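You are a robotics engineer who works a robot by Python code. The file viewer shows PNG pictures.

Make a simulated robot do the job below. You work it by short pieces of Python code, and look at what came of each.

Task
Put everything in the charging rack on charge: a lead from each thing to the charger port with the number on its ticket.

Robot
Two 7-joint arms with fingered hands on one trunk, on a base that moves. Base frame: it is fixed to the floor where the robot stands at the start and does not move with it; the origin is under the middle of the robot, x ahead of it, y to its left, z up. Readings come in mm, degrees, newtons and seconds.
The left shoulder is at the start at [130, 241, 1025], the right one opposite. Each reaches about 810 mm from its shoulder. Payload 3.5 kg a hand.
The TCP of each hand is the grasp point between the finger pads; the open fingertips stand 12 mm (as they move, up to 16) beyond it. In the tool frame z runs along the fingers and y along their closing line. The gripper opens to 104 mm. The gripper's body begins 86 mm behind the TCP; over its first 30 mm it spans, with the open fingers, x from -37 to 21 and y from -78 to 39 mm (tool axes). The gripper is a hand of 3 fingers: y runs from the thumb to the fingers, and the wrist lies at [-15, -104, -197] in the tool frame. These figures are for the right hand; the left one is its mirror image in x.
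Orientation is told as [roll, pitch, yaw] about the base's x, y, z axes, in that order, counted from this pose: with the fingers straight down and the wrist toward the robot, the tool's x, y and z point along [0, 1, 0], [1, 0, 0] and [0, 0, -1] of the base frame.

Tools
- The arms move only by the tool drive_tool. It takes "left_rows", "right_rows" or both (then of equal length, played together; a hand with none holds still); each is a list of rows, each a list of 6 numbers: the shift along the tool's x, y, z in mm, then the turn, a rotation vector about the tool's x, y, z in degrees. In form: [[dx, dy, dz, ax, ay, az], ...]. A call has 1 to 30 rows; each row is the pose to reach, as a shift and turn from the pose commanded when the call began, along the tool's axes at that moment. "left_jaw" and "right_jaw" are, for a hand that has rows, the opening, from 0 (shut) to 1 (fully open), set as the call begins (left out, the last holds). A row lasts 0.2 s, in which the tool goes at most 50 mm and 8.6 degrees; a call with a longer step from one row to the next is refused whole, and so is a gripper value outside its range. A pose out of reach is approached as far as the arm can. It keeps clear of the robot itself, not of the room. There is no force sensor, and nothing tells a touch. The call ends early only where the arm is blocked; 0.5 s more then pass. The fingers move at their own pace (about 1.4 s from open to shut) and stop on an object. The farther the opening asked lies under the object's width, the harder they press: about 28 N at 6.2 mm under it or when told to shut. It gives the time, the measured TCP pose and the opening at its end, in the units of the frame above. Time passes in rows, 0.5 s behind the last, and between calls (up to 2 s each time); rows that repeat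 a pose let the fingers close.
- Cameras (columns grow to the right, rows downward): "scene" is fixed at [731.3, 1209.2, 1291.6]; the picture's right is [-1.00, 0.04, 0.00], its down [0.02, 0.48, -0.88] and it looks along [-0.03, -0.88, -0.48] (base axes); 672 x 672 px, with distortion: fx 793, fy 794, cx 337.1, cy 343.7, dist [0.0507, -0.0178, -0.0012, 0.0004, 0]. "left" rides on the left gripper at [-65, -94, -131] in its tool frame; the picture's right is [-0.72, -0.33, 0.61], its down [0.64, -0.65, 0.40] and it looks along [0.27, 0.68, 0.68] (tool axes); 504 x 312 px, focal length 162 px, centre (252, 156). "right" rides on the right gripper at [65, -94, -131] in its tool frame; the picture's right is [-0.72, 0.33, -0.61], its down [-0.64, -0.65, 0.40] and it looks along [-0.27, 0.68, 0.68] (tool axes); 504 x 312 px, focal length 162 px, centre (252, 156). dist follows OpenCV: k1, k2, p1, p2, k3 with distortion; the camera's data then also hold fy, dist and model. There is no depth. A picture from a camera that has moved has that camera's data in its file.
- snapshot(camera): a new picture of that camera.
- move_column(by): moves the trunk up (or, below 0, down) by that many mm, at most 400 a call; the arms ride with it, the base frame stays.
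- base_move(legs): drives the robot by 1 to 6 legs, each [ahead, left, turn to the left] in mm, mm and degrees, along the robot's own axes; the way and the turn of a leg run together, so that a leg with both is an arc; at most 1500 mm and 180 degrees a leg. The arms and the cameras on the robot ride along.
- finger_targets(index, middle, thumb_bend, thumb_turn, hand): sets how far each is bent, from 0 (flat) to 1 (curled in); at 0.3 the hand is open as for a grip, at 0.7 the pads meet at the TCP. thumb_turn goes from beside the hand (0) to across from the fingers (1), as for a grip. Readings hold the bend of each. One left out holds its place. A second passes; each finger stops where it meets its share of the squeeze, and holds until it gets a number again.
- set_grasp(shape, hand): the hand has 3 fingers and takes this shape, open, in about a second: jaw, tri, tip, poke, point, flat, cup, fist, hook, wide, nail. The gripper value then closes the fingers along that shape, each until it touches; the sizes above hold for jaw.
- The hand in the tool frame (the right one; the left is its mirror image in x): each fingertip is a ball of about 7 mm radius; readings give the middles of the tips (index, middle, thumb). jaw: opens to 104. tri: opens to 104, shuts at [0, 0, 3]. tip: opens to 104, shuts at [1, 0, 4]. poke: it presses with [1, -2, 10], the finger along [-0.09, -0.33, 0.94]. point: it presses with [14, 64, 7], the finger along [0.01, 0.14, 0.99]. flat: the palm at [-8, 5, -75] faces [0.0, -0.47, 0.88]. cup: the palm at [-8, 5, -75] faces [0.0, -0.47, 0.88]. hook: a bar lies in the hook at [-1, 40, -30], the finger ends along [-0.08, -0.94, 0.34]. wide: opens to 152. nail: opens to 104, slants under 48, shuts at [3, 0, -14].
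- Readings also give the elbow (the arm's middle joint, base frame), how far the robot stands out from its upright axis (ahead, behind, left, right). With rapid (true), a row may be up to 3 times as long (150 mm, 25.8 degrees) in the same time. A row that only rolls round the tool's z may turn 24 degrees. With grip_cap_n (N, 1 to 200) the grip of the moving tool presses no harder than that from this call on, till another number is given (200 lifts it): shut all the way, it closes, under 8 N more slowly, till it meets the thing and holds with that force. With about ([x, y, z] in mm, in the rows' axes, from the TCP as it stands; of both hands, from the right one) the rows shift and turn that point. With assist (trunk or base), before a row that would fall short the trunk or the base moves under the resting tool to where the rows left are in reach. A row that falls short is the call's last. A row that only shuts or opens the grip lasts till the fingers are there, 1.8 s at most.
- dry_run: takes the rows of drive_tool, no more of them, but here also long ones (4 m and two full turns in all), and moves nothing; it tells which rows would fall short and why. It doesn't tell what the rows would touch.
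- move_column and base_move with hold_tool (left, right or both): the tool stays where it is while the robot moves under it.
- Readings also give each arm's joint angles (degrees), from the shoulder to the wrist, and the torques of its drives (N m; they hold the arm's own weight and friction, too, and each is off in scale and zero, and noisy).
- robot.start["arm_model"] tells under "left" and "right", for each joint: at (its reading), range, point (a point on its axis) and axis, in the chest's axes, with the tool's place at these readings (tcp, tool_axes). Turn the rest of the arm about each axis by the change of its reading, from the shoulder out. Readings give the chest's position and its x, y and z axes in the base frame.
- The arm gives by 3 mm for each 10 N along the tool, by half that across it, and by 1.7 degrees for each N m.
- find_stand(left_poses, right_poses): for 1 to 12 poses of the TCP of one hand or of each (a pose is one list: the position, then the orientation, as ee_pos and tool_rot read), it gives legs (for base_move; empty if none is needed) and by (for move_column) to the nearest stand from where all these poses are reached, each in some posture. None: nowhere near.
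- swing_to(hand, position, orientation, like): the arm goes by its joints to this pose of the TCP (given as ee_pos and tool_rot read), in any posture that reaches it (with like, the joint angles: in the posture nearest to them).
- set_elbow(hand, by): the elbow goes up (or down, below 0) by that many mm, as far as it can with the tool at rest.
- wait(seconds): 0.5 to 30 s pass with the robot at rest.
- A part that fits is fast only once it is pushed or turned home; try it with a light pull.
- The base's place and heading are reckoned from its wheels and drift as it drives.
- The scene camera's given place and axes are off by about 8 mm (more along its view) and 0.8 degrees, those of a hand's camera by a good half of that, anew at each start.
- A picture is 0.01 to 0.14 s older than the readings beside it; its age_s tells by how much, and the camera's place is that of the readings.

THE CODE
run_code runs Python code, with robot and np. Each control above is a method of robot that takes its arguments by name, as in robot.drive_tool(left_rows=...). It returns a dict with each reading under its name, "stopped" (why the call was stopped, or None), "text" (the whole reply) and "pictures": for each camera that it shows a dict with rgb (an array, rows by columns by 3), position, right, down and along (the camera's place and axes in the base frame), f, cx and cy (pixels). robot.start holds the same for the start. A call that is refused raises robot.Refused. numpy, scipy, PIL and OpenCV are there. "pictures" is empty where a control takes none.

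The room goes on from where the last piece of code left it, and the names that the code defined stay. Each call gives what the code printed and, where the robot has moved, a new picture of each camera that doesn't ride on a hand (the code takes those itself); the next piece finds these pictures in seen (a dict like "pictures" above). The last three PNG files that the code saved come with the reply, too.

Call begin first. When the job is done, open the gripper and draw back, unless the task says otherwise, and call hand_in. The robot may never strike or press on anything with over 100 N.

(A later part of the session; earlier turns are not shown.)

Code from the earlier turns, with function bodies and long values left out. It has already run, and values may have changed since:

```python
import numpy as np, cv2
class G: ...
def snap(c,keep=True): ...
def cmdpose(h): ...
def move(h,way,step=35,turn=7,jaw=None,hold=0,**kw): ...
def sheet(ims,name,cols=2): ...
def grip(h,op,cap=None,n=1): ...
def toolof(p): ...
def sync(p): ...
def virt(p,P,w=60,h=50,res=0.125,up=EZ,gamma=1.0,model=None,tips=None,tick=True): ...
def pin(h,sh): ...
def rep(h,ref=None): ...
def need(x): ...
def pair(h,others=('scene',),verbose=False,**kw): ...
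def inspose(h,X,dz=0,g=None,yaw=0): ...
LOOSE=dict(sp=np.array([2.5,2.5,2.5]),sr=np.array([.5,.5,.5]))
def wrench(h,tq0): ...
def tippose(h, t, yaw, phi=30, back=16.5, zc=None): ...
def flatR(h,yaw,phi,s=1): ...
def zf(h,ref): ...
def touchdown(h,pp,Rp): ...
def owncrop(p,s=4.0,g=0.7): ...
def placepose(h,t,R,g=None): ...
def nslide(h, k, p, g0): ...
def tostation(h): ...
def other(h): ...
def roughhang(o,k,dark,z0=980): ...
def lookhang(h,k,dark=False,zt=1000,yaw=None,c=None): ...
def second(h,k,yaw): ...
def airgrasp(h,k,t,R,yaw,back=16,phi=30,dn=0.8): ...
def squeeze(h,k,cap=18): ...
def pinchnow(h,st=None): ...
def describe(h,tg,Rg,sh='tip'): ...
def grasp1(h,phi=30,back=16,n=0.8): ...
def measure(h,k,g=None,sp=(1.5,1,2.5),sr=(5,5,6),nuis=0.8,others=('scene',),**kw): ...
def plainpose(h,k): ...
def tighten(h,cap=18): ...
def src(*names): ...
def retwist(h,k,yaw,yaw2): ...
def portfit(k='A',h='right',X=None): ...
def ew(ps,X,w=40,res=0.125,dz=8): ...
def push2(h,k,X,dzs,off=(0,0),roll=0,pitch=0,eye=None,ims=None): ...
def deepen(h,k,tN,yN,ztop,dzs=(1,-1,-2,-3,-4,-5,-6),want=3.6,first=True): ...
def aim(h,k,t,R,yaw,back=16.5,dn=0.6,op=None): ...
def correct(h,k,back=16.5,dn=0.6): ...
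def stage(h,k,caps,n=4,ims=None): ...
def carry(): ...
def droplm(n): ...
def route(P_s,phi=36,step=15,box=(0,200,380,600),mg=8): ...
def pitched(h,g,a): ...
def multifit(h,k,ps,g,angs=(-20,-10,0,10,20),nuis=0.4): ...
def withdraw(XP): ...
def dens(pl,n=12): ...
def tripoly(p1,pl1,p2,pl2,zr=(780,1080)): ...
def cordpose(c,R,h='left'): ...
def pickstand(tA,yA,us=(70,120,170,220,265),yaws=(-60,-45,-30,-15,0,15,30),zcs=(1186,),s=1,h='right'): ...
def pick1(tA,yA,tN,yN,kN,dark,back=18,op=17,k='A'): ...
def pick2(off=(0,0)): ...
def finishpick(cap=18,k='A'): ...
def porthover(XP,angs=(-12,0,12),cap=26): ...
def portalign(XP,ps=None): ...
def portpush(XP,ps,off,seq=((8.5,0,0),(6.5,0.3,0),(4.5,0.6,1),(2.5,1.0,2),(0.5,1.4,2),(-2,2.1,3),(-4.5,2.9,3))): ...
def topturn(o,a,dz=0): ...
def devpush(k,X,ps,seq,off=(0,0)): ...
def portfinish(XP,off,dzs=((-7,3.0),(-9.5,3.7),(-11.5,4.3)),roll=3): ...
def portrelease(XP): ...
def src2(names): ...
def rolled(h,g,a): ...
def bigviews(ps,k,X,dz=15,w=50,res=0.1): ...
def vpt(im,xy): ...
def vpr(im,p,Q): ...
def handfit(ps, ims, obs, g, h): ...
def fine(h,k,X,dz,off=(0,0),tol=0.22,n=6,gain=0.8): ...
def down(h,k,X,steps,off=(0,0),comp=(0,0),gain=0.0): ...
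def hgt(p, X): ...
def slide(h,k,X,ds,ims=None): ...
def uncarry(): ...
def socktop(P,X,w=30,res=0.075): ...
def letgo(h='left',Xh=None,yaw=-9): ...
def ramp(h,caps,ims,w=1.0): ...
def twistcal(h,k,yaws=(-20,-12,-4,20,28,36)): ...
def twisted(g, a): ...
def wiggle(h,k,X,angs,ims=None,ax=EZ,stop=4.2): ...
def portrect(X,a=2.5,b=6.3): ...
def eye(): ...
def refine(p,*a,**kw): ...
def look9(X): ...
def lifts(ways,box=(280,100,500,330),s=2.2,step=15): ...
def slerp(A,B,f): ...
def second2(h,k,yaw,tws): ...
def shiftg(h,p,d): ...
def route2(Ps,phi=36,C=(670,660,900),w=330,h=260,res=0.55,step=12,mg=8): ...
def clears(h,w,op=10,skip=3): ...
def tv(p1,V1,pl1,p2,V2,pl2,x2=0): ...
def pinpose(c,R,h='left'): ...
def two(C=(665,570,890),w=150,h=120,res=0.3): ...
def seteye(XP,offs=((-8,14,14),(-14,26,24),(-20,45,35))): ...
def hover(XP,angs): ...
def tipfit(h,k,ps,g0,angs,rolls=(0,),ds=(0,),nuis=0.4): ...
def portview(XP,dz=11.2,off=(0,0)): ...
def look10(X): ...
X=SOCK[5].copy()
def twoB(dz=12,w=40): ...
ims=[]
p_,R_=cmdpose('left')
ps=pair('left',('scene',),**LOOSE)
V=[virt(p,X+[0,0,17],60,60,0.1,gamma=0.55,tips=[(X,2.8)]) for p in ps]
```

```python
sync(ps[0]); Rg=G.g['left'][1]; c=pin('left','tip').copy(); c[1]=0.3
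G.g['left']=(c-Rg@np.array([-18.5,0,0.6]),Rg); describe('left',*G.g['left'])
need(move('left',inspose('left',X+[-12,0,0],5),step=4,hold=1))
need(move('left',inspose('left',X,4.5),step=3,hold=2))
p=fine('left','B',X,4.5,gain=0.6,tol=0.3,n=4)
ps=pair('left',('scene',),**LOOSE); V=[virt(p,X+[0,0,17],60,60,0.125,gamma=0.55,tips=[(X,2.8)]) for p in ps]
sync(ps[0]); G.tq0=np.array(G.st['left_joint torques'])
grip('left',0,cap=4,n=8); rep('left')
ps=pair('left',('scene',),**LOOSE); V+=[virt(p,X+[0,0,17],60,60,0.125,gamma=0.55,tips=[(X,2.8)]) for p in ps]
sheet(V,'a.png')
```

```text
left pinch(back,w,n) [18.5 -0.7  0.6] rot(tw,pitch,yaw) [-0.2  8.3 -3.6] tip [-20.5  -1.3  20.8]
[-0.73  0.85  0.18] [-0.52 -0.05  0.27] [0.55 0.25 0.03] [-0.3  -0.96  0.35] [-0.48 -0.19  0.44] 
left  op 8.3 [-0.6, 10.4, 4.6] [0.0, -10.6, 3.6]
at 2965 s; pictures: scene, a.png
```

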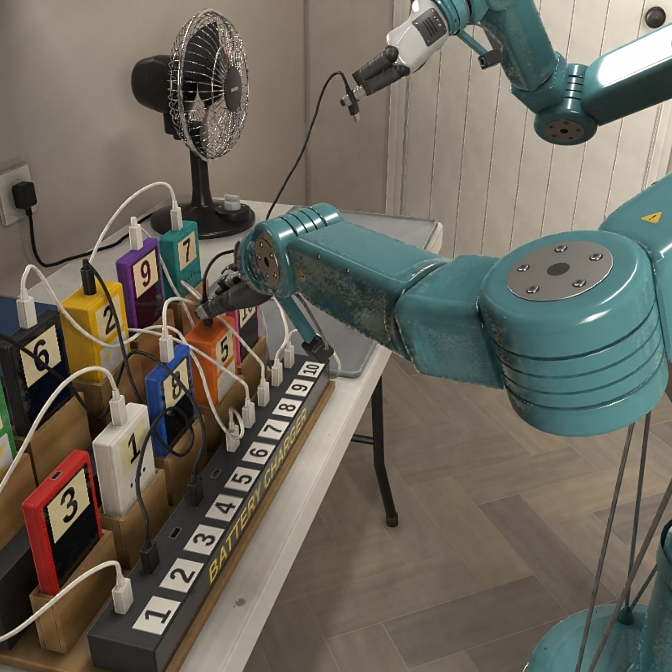

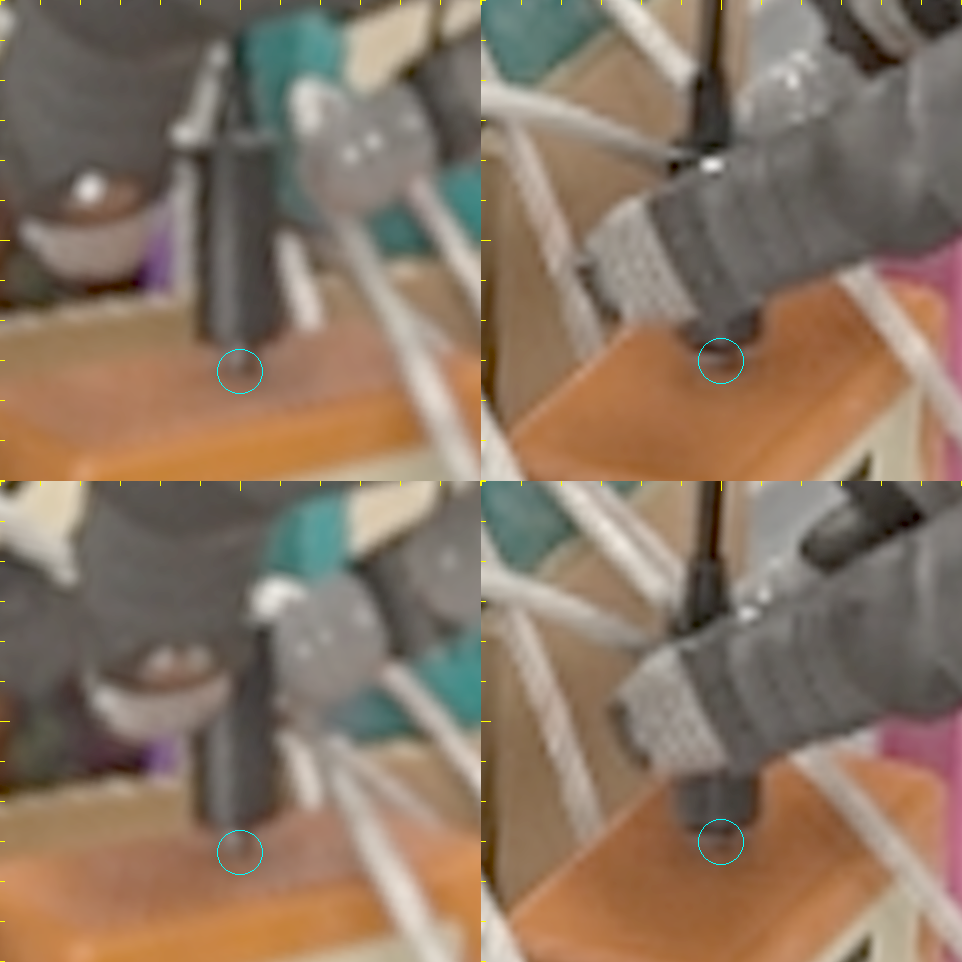

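```python
for c_ in (8,12,15): grip('left',0,cap=c_,n=2)
rep('left'); ims=[]
def vB(w=50): 
    ps=pair('left',('scene',),**LOOSE); return [virt(p,X+[0,0,17],w,w,0.14,gamma=0.55,tips=[(X,2.8)]) for p in ps]
ims+=vB()
slide('left','B',X,[(-0.7,0,-1.5),(-0.2,0,-1.5),(0,0.2,-1.5)]); ims+=vB()
sheet(ims,'a.png',4); rep('left')
```

```text
left  op 7.1 [-5.4, 9.6, 4.0] [-0.3, -9.0, 2.4]
(-0.7, 0, -1.5) is 5.52 pic 1.1 xy [-1.17 -1.42] F [-2.4 -1.4  4.8] [-0.2, -8.9, 2.4]
(-0.2, 0, -1.5) is 1.02 pic 2.3 xy [-2.98 -0.38] F [-5.6  0.4  2.6] [0.8, -4.6, 1.4]
(0, 0.2, -1.5) is 0.71 pic 3.1 xy [-3.18  1.44] F [-6.5  1.7  4.2] [1.1, -1.0, 3.8]
left  op 0.0 [-0.9, 9.7, 3.9] [1.1, -1.0, 3.8]
at 2970 s; pictures: scene, a.png
```

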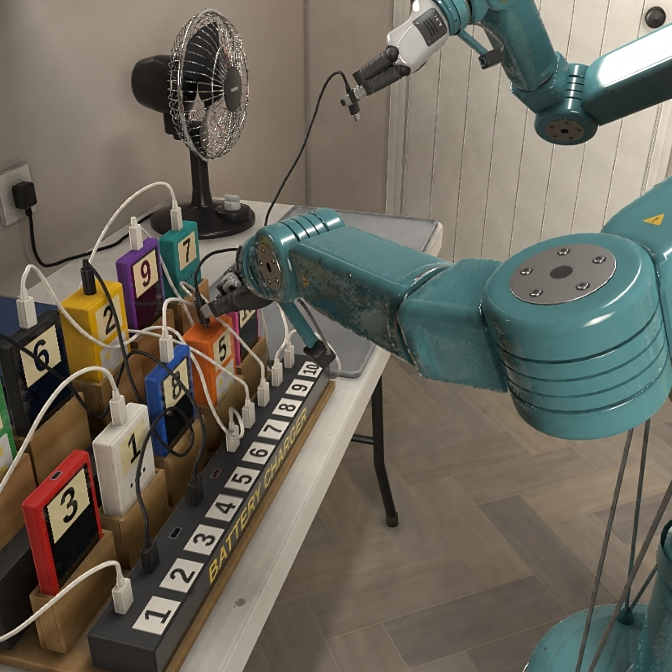

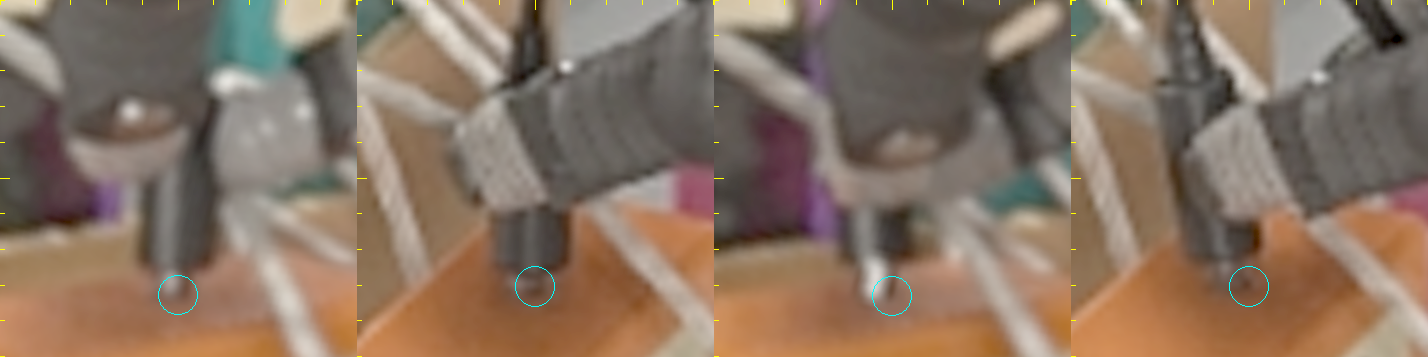

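```python
p_,R_=cmdpose('left'); need(move('left',[(p_+[-5,0,2],R_),(p_+[-13,0,6],R_)],step=3,hold=1)); grip('left',24,cap=200,n=5)
ps=pair('left',('scene',),**LOOSE)
V=[virt(p,X+[0,0,17],60,60,0.1,gamma=0.55,tips=[(X,2.8)]) for p in ps]; sheet(V,'a.png'); rep('left')
src2(['grip','toolR','wrench']); print(pin('left','tip'))
```

```text
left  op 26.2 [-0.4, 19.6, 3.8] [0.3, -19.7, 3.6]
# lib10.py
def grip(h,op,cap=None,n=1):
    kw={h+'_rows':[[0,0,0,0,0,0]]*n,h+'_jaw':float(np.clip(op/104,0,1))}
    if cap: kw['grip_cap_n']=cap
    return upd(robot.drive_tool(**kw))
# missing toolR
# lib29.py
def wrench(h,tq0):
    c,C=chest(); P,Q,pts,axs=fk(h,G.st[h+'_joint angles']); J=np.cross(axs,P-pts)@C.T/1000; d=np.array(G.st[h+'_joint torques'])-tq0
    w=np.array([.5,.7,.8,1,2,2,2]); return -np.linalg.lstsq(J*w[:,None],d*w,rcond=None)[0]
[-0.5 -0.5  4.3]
at 2974 s; pictures: scene, a.png
```

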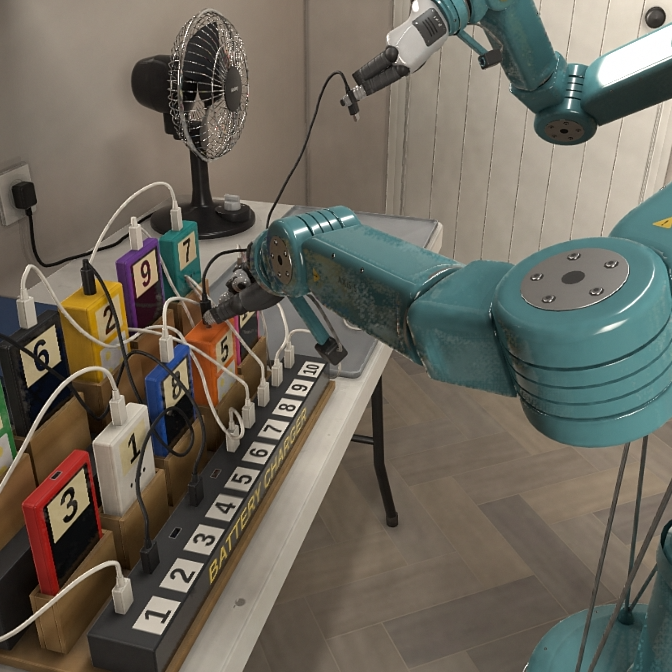

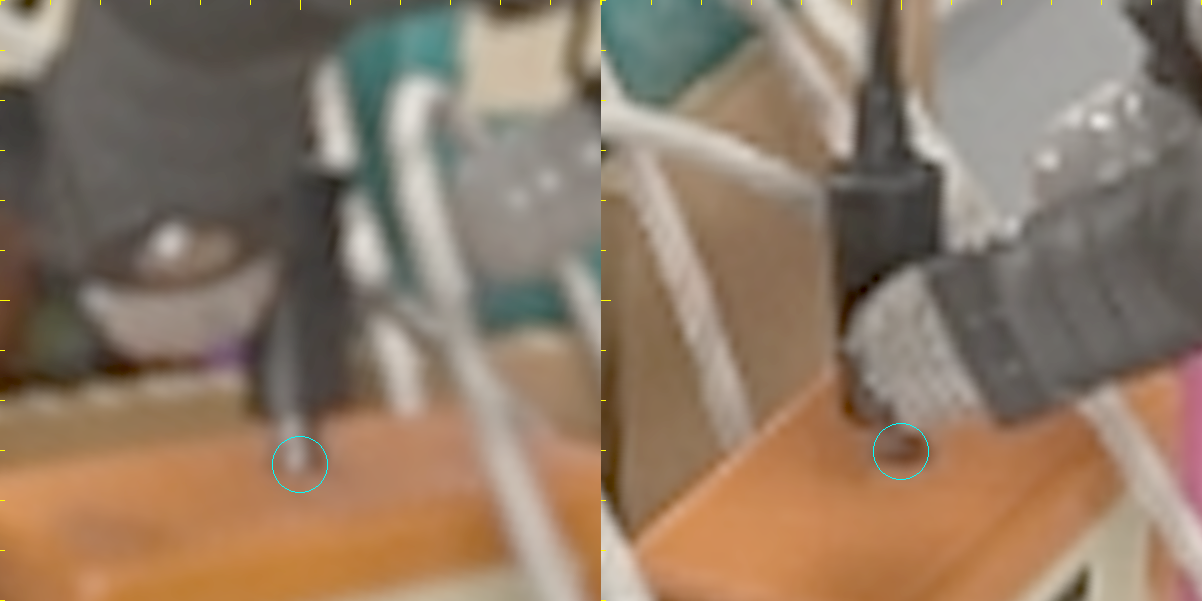

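```python
sync(ps[0]); Rf=cmdpose('left')[1]; cpin=pin('left','tip').copy(); cpin[1]=0.0
def forkpose(du,dv,dz,R=None):
    R=Rf if R is None else R
    return X+[du,dv,dz]-R@cpin,R
def pinrel():
    P=snap('left'); refine(P,**LOOSE); a,A=toolof(P); T=np.array(G.st['left_fingertips'])[[0,2]]; return (T@A.T+a-X).round(1).tolist()
print(pinrel())
need(move('left',[forkpose(-12,0,42),forkpose(0.5,0,42)],step=5,hold=2)); print(pinrel())
grip('left',7,cap=200,n=5); print(pinrel()); rep('left')
def vB(w=64,dz=24): 
    ps=pair('left',('scene',),**LOOSE); return [virt(p,X+[0,0,dz],w,w,0.14,gamma=0.55,tips=[(X,2.8)]) for p in ps]
sheet(vB(),'a.png')
```

```text
[[-14.7, -18.6, 26.2], [-14.4, 20.7, 24.3]]
[[-0.3, -20.4, 43.7], [0.0, 18.9, 41.9]]
[[-2.2, -7.3, 42.8], [-2.3, 8.2, 43.6]]
left  op 9.2 [-1.5, 6.8, 3.2] [-0.2, -8.6, 2.0]
at 2978 s; pictures: scene, a.png
```

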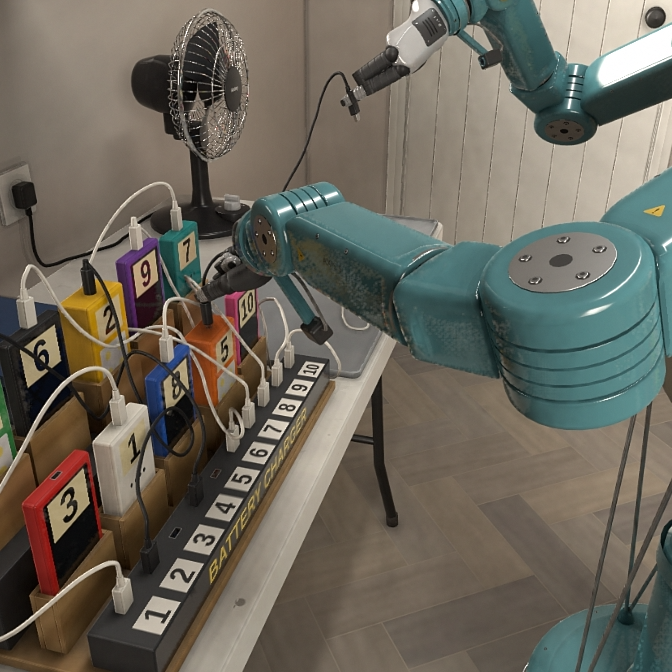

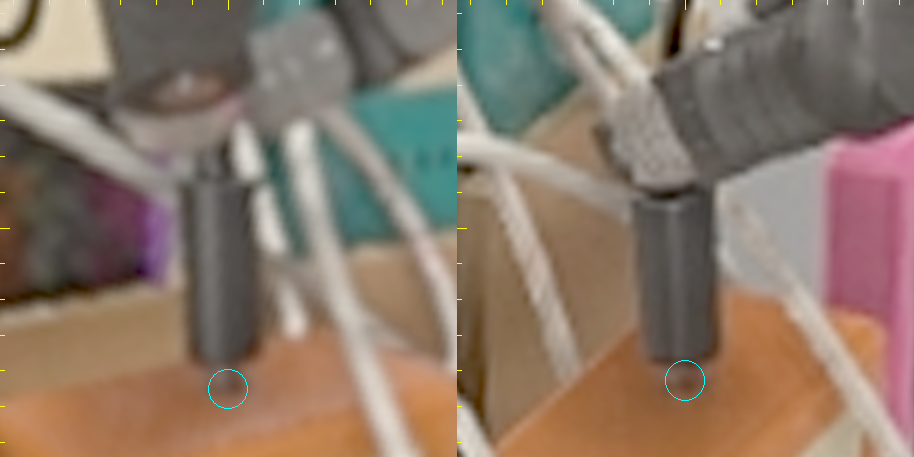

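```python
G.tq0=np.array(G.st['left_joint torques']); ims=[]
def forkstep(du,dv,dz):
    need(move('left',forkpose(du,dv,dz),step=1.5,hold=1)); print((du,dv,dz),pinrel(),'F',wrench('left',G.tq0).round(1))
for dz in (39,37,35,33): forkstep(0.5,0,dz)
ims+=vB(); sheet(ims,'a.png')
```

```text
(0.5, 0, 39) [[-2.2, -7.2, 41.4], [-0.9, 8.0, 43.2]] F [-0.2  0.2  2.3]
(0.5, 0, 37) [[-1.7, -8.7, 36.2], [-2.0, 8.3, 37.5]] F [ 0.5 -0.4 -0.6]
(0.5, 0, 35) [[-2.0, -8.7, 35.0], [-2.3, 8.3, 36.2]] F [-1.   0.6  1. ]
(0.5, 0, 33) [[-1.9, -9.0, 33.8], [-2.3, 7.9, 35.0]] F [-1.9  0.7  3.3]
at 2982 s; pictures: scene, a.png
```

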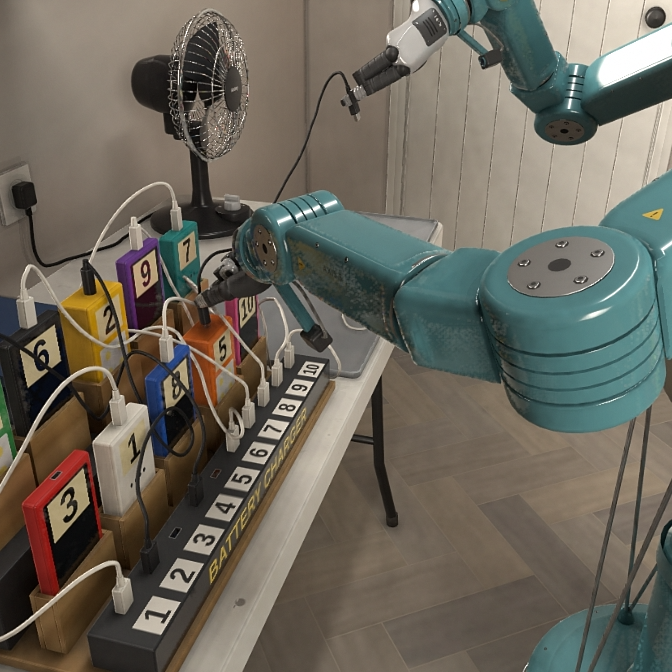

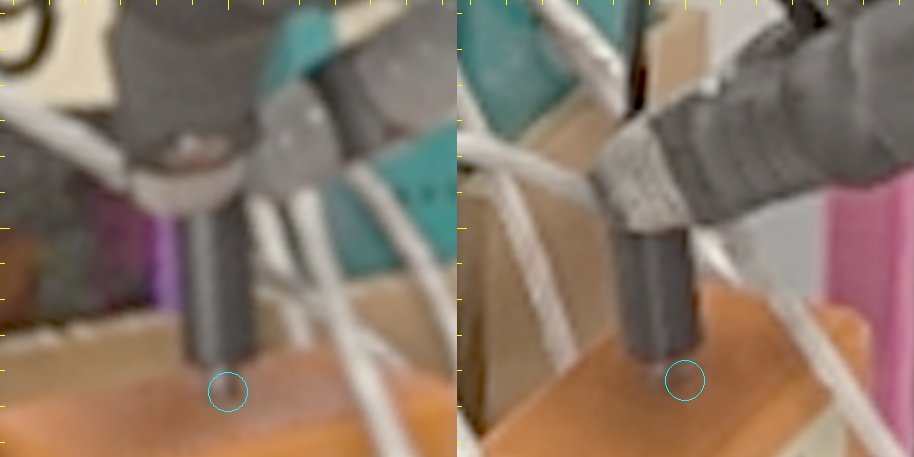

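```python
need(move('left',forkpose(0.5,0,42),step=3,hold=1)); grip('left',16,cap=200,n=4)
need(move('left',forkpose(5,0,41),step=2,hold=2)); grip('left',6.5,cap=200,n=5); print(pinrel()); rep('left')
ims=vB(); G.tq0=np.array(G.st['left_joint torques'])
for dz in (38,36,34): forkstep(4.5,0,dz)
ims+=vB(); sheet(ims,'a.png')
```

```text
[[3.4, -11.1, 41.5], [3.5, 11.0, 41.9]]
left  op 8.3 [-1.3, 11.3, 4.2] [0.2, -10.8, 3.2]
(4.5, 0, 38) [[4.0, -11.0, 38.6], [4.1, 11.0, 38.5]] F [-0.2  0.3  0.3]
(4.5, 0, 36) [[4.1, -11.1, 36.1], [4.3, 10.8, 36.0]] F [-1.3  0.7  0.8]
(4.5, 0, 34) [[4.0, -11.1, 35.0], [4.2, 10.9, 34.9]] F [-0.2  0.3  0.3]
at 2989 s; pictures: scene, a.png
```

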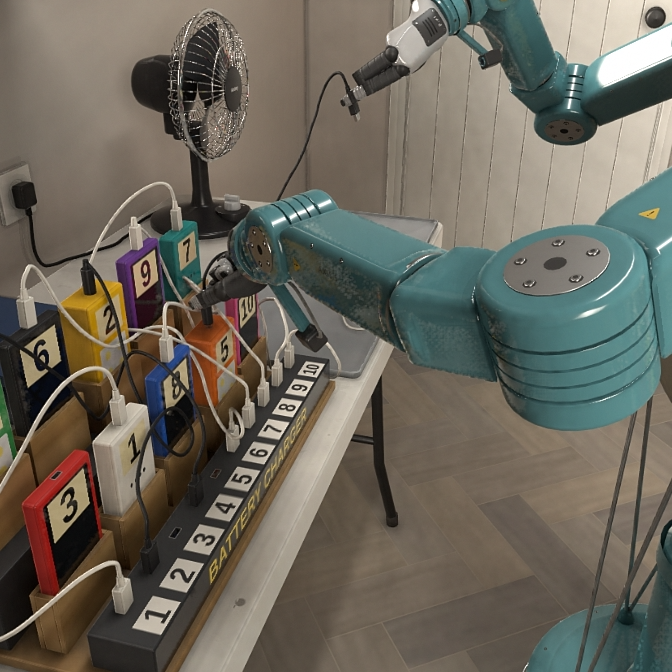

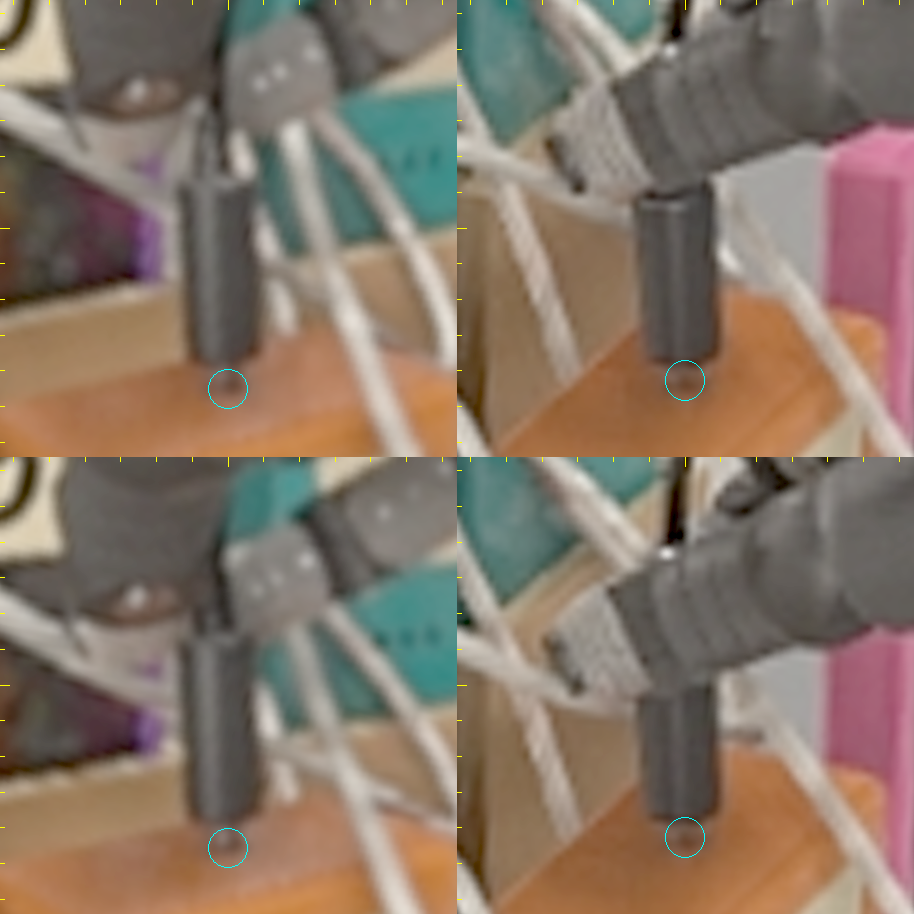

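```python
need(move('left',[forkpose(4.5,0,42),forkpose(2.2,0,47)],step=3,hold=2)); grip('left',2.5,cap=5,n=5); print(pinrel()); rep('left'); print(G.st['left_bend'])
sheet(vB(70,28),'a.png')
```

```text
[[1.3, -6.7, 48.4], [0.8, 8.9, 48.7]]
left  op 0.8 [-0.7, 6.8, 3.9] [0.0, -8.7, 2.7]
[0.68, 0.97, 0.69, 1.0]
at 2993 s; pictures: scene, a.png
```

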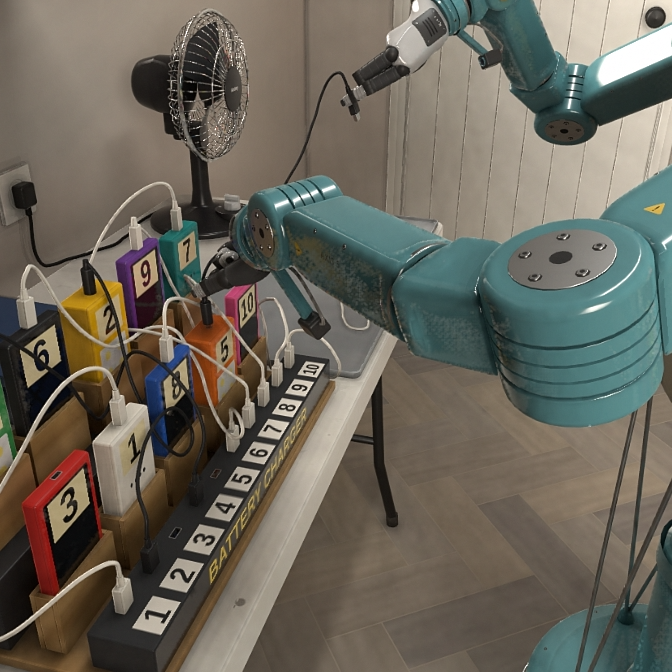

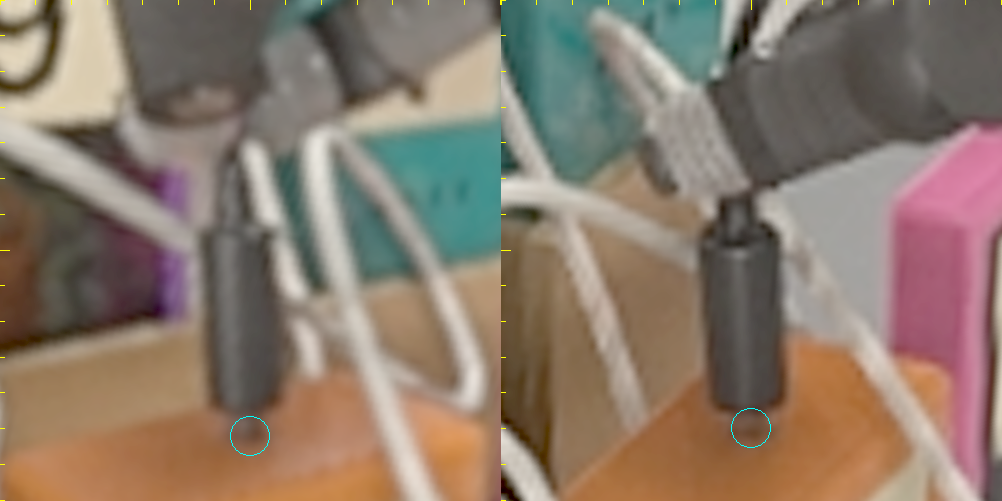

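```python
grip('left',2.5,cap=2,n=1); G.tq0=np.array(G.st['left_joint torques']); ims=[]
for dz in (44,41,38,36): forkstep(2.2,0,dz)
ims+=vB(); rep('left'); sheet(ims,'a.png')
```

```text
(2.2, 0, 44) [[2.2, -6.5, 46.1], [2.5, 8.6, 47.5]] F [-0.3  0.4  2.2]
(2.2, 0, 41) [[2.3, -7.0, 43.3], [1.8, 9.1, 45.4]] F [-0.9  0.7  3.7]
(2.2, 0, 38) [[2.0, -6.7, 39.4], [0.8, 9.1, 40.7]] F [ 0.2 -0.2  1.6]
(2.2, 0, 36) [[2.8, -6.9, 37.7], [1.6, 8.9, 39.0]] F [-0.5  0.4  2.1]
left  op 0.2 [-0.4, 6.5, 4.9] [0.6, -9.2, 2.5]
at 2997 s; pictures: scene, a.png
```

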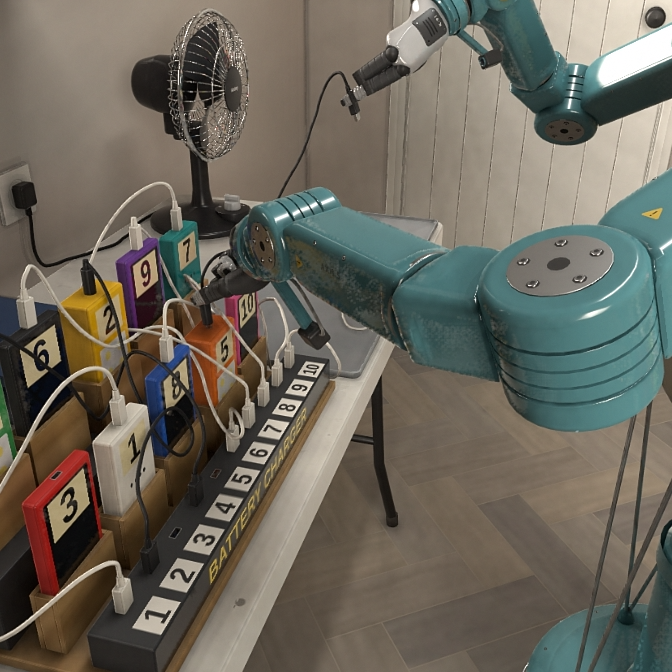

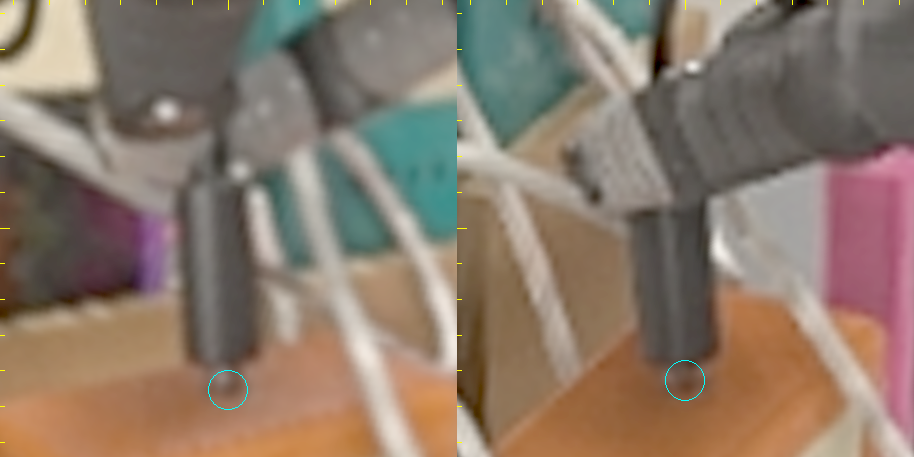

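```python
grip('left',2.5,cap=14,n=2); rep('left'); ims=[]
for dz in (34,32,30): forkstep(1.2,-0.5,dz)
ims+=vB(); rep('left'); sheet(ims,'a.png')
```

```text
left  op 0.2 [-0.4, 6.5, 4.9] [0.6, -9.2, 2.5]
(1.2, -0.5, 34) [[1.3, -7.8, 34.8], [0.0, 8.0, 36.1]] F [-1.   0.6  1.9]
(1.2, -0.5, 32) [[1.0, -7.6, 34.1], [-0.3, 8.2, 35.3]] F [0.5 0.  2.1]
(1.2, -0.5, 30) [[0.4, -9.3, 33.0], [0.3, 8.4, 34.7]] F [-1.   0.6  4.7]
left  op 0.2 [-1.6, 8.3, 4.4] [0.6, -9.2, 2.5]
at 3000 s; pictures: scene, a.png
```

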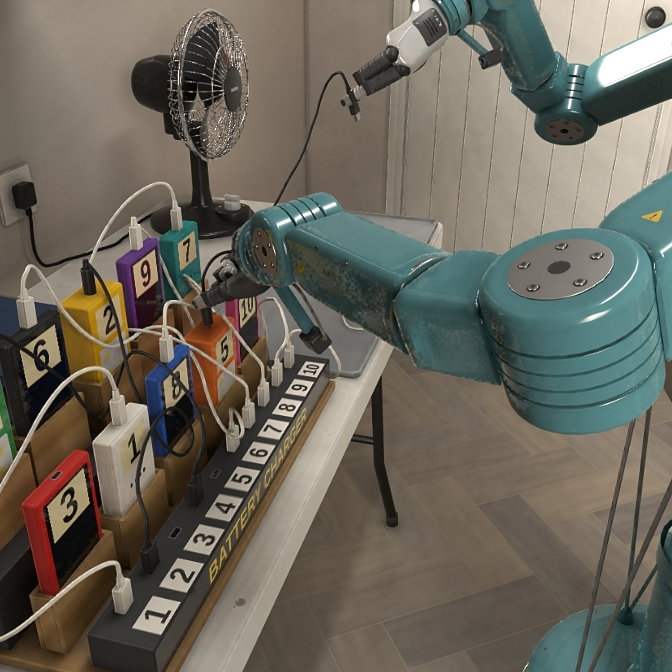

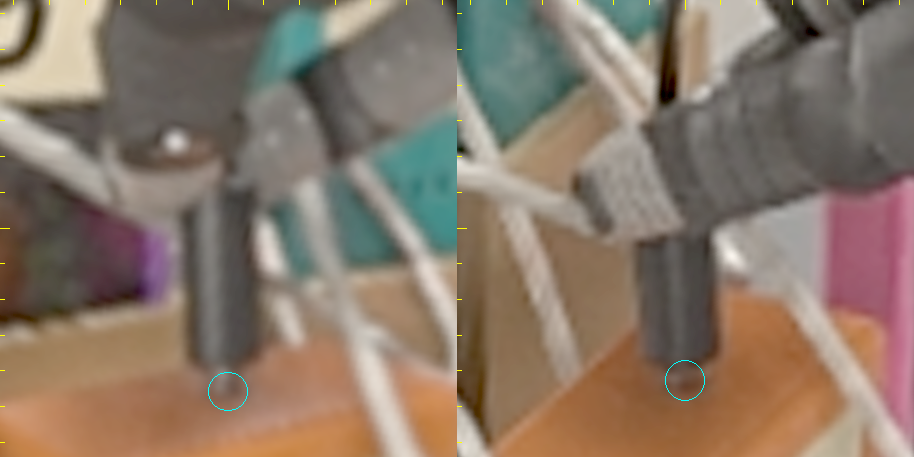

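```python
ims=[]
for dz in (28.5,27): forkstep(1.0,-0.7,dz)
ims+=vB()
for dz in (25.5,24): forkstep(1.0,-0.7,dz)
ims+=vB(); rep('left'); sheet(ims,'a.png')
```

```text
(1.0, -0.7, 28.5) [[0.5, -9.8, 32.3], [0.4, 7.9, 34.1]] F [ 0.8 -0.5  4.9]
(1.0, -0.7, 27) [[0.3, -9.6, 31.8], [0.2, 8.0, 33.5]] F [ 1.  -1.1  5.6]
(1.0, -0.7, 25.5) [[0.4, -10.2, 31.2], [1.8, 7.4, 33.6]] F [ 0.2 -1.   7.5]
(1.0, -0.7, 24) [[0.7, -10.6, 30.6], [2.1, 7.0, 33.1]] F [-0.  -0.5  8.6]
left  op 0.2 [-1.6, 8.3, 4.4] [2.1, -9.1, 3.3]
at 3003 s; pictures: scene, a.png
```

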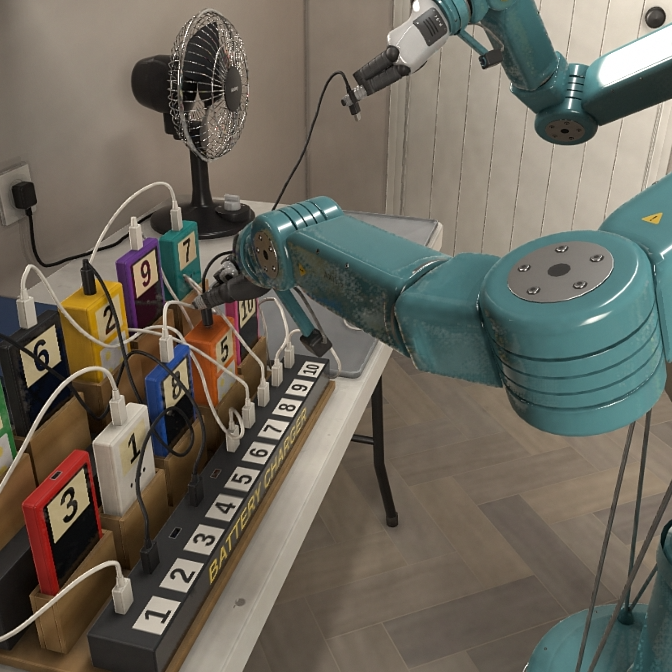

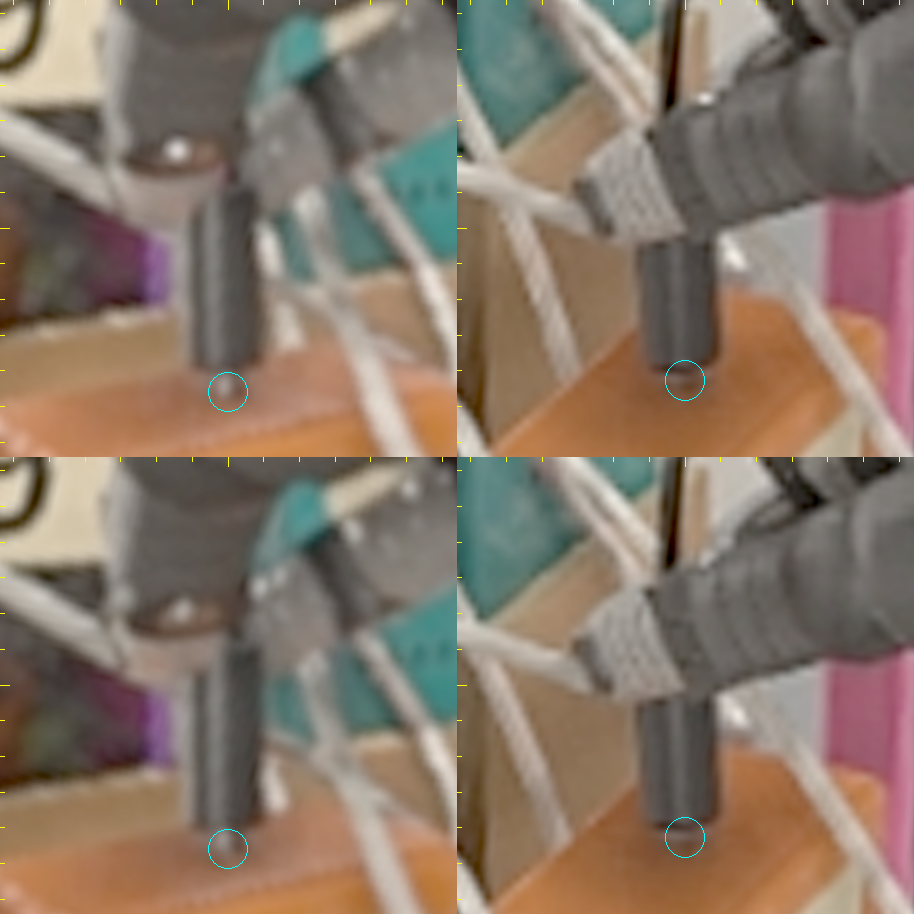

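```python
ims=[]
for a in ((0.8,-0.3,22.5),(0.8,-0.3,21)): forkstep(*a)
ims+=vB(); rep('left'); sheet(ims,'a.png')
```

```text
(0.8, -0.3, 22.5) [[1.1, -11.5, 26.9], [3.2, 8.5, 31.4]] F [-1.2  0.3  7.9]
(0.8, -0.3, 21) [[1.0, -11.5, 26.8], [3.1, 8.6, 31.3]] F [-1.6  0.6  8.1]
left  op 0.2 [-1.2, 10.4, 5.0] [4.7, -9.3, 3.1]
at 3004 s; pictures: scene, a.png
```

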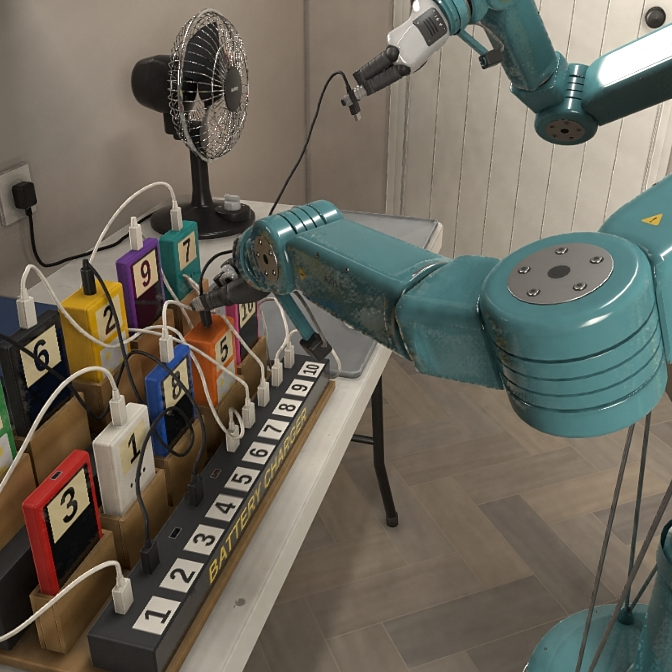

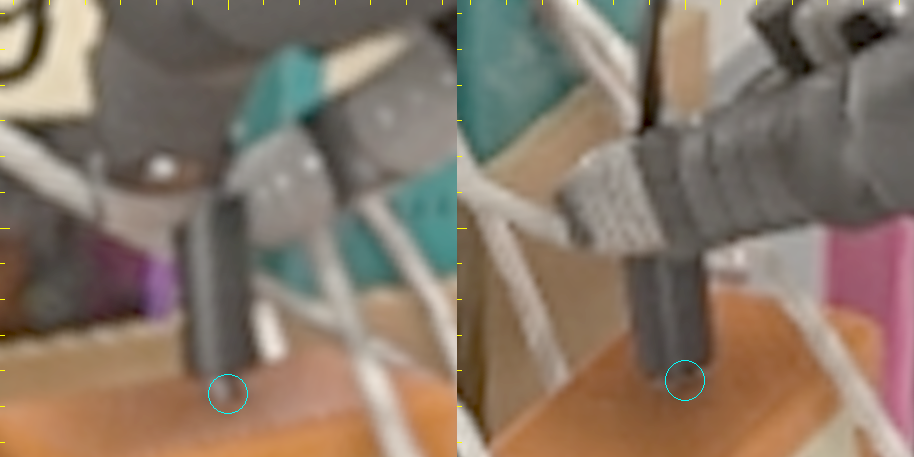

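```python
need(move('left',[forkpose(0.8,-0.3,29)],step=3,hold=1)); grip('left',14,cap=200,n=4)
need(move('left',[forkpose(1.2,-0.5,39)],step=3,hold=2)); ims=vB(); G.tq0=np.array(G.st['left_joint torques'])
grip('left',0,cap=3,n=7); print(pinrel()); rep('left')
for dz in (36,34,32): forkstep(1.2,-0.5,dz)
ims+=vB(); rep('left'); sheet(ims,'a.png')
```

```text
[[1.3, -9.7, 38.7], [1.0, 7.4, 39.2]]
left  op 0.0 [-1.1, 7.9, 5.4] [0.0, -9.1, 4.2]
(1.2, -0.5, 36) [[1.7, -8.6, 38.0], [0.8, 7.3, 39.5]] F [ 0.2 -0.4  3.4]
(1.2, -0.5, 34) [[0.9, -8.8, 36.9], [0.0, 7.1, 38.4]] F [ 1.4 -0.9  4.3]
(1.2, -0.5, 32) [[1.1, -9.3, 35.9], [1.3, 6.6, 38.9]] F [-0.3  0.   6.1]
left  op 0.0 [-1.1, 7.9, 5.4] [2.2, -7.7, 3.0]
at 3012 s; pictures: scene, a.png
```

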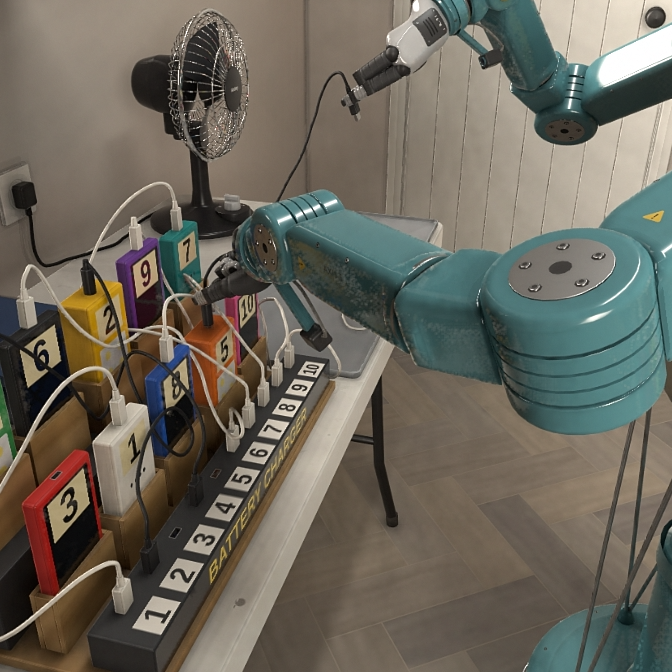

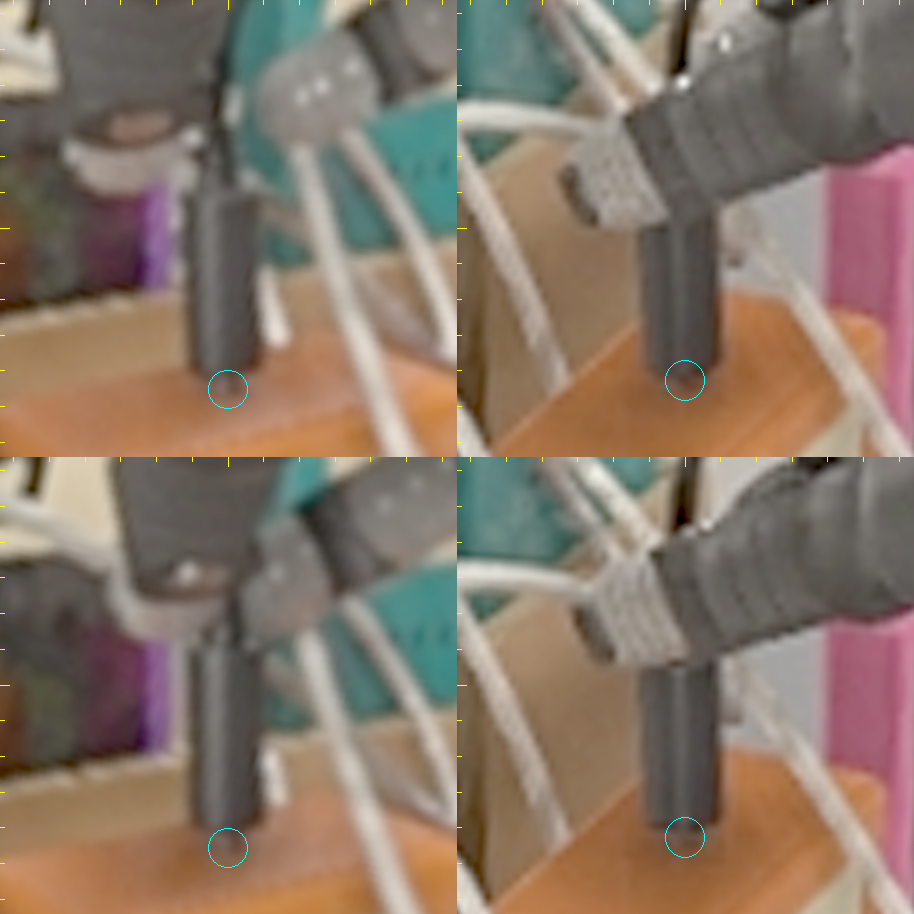

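```python
for c_ in (7,12): grip('left',0,cap=c_,n=2)
rep('left'); ims=[]
for dz in (30,28): forkstep(1.2,-0.3,dz)
ims+=vB()
for dz in (26.5,25): forkstep(1.2,-0.2,dz)
ims+=vB(); rep('left'); sheet(ims,'a.png')
```

```text
left  op 0.0 [-12.0, 3.1, 4.5] [2.3, -4.1, 1.5]
(1.2, -0.3, 30) [[0.9, -6.6, 32.1], [3.0, 2.9, 39.7]] F [-1.2 -0.9  6.4]
(1.2, -0.3, 28) [[0.2, -7.4, 33.3], [3.1, 2.7, 39.5]] F [-1.2 -0.7  7.5]
(1.2, -0.2, 26.5) [[0.3, -7.3, 33.2], [3.1, 2.7, 39.4]] F [ 0.3 -1.2  7.8]
(1.2, -0.2, 25) [[0.7, -7.5, 32.8], [3.5, 2.5, 39.0]] F [-1.1 -0.7 10.5]
left  op 0.0 [-1.2, 5.4, 4.0] [5.9, -4.2, 2.1]
at 3017 s; pictures: scene, a.png
```

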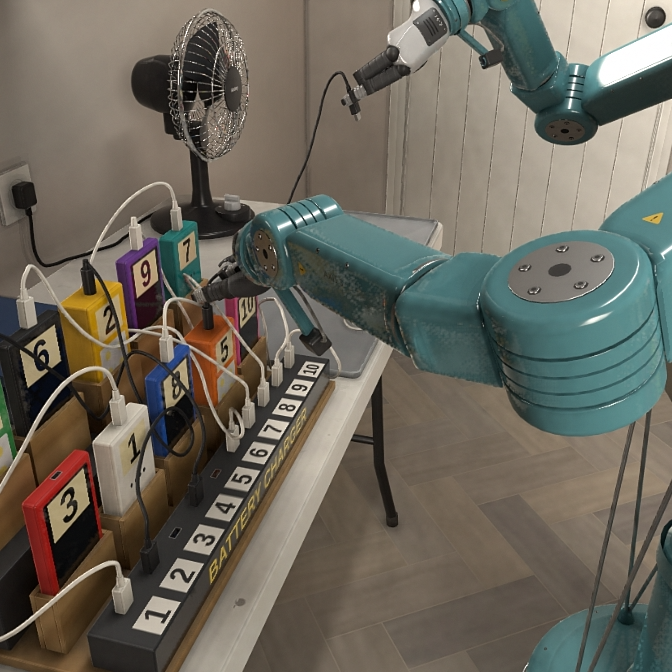

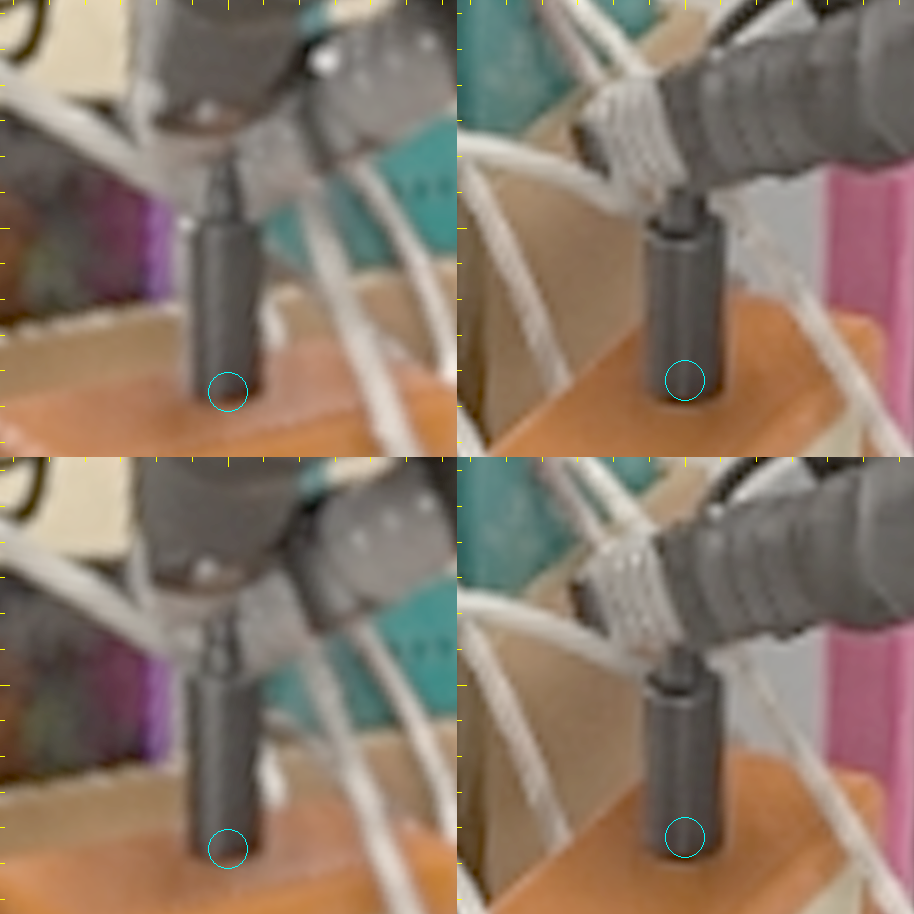

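```python
need(move('left',[forkpose(1.2,-0.2,34)],step=3,hold=1)); grip('left',20,cap=200,n=5); rep('left')
need(move('left',[forkpose(-2,0,30),forkpose(-2.5,0,19)],step=3,hold=2)); G.tq0=np.array(G.st['left_joint torques']); print(pinrel())
grip('left',0,cap=4,n=8); grip('left',0,cap=7,n=2); rep('left'); ims=vB(56,18)
for dz in (21,23,25): forkstep(-2.5,0,dz)
ims+=vB(56,18); rep('left'); sheet(ims,'a.png')
```

```text
left  op 22.6 [0.3, 17.1, 3.5] [-0.3, -17.2, 2.8]
[[-4.0, -19.4, 20.2], [-4.8, 19.2, 19.3]]
left  op 3.0 [0.3, 12.3, 5.0] [0.2, -11.2, 3.8]
(-2.5, 0, 21) [[-1.8, -12.2, 20.6], [-2.8, 11.3, 19.7]] F [-2.1  0.2 -0.8]
(-2.5, 0, 23) [[-3.3, -9.8, 22.7], [-6.0, 9.5, 23.0]] F [-1.7 -0.4 -1.6]
(-2.5, 0, 25) [[-5.4, -7.5, 24.3], [-5.4, 6.6, 24.0]] F [-4.1 -0.  -1.2]
left  op 0.9 [-1.4, 7.5, 3.9] [-1.0, -6.6, 3.5]
at 3029 s; pictures: scene, a.png
```

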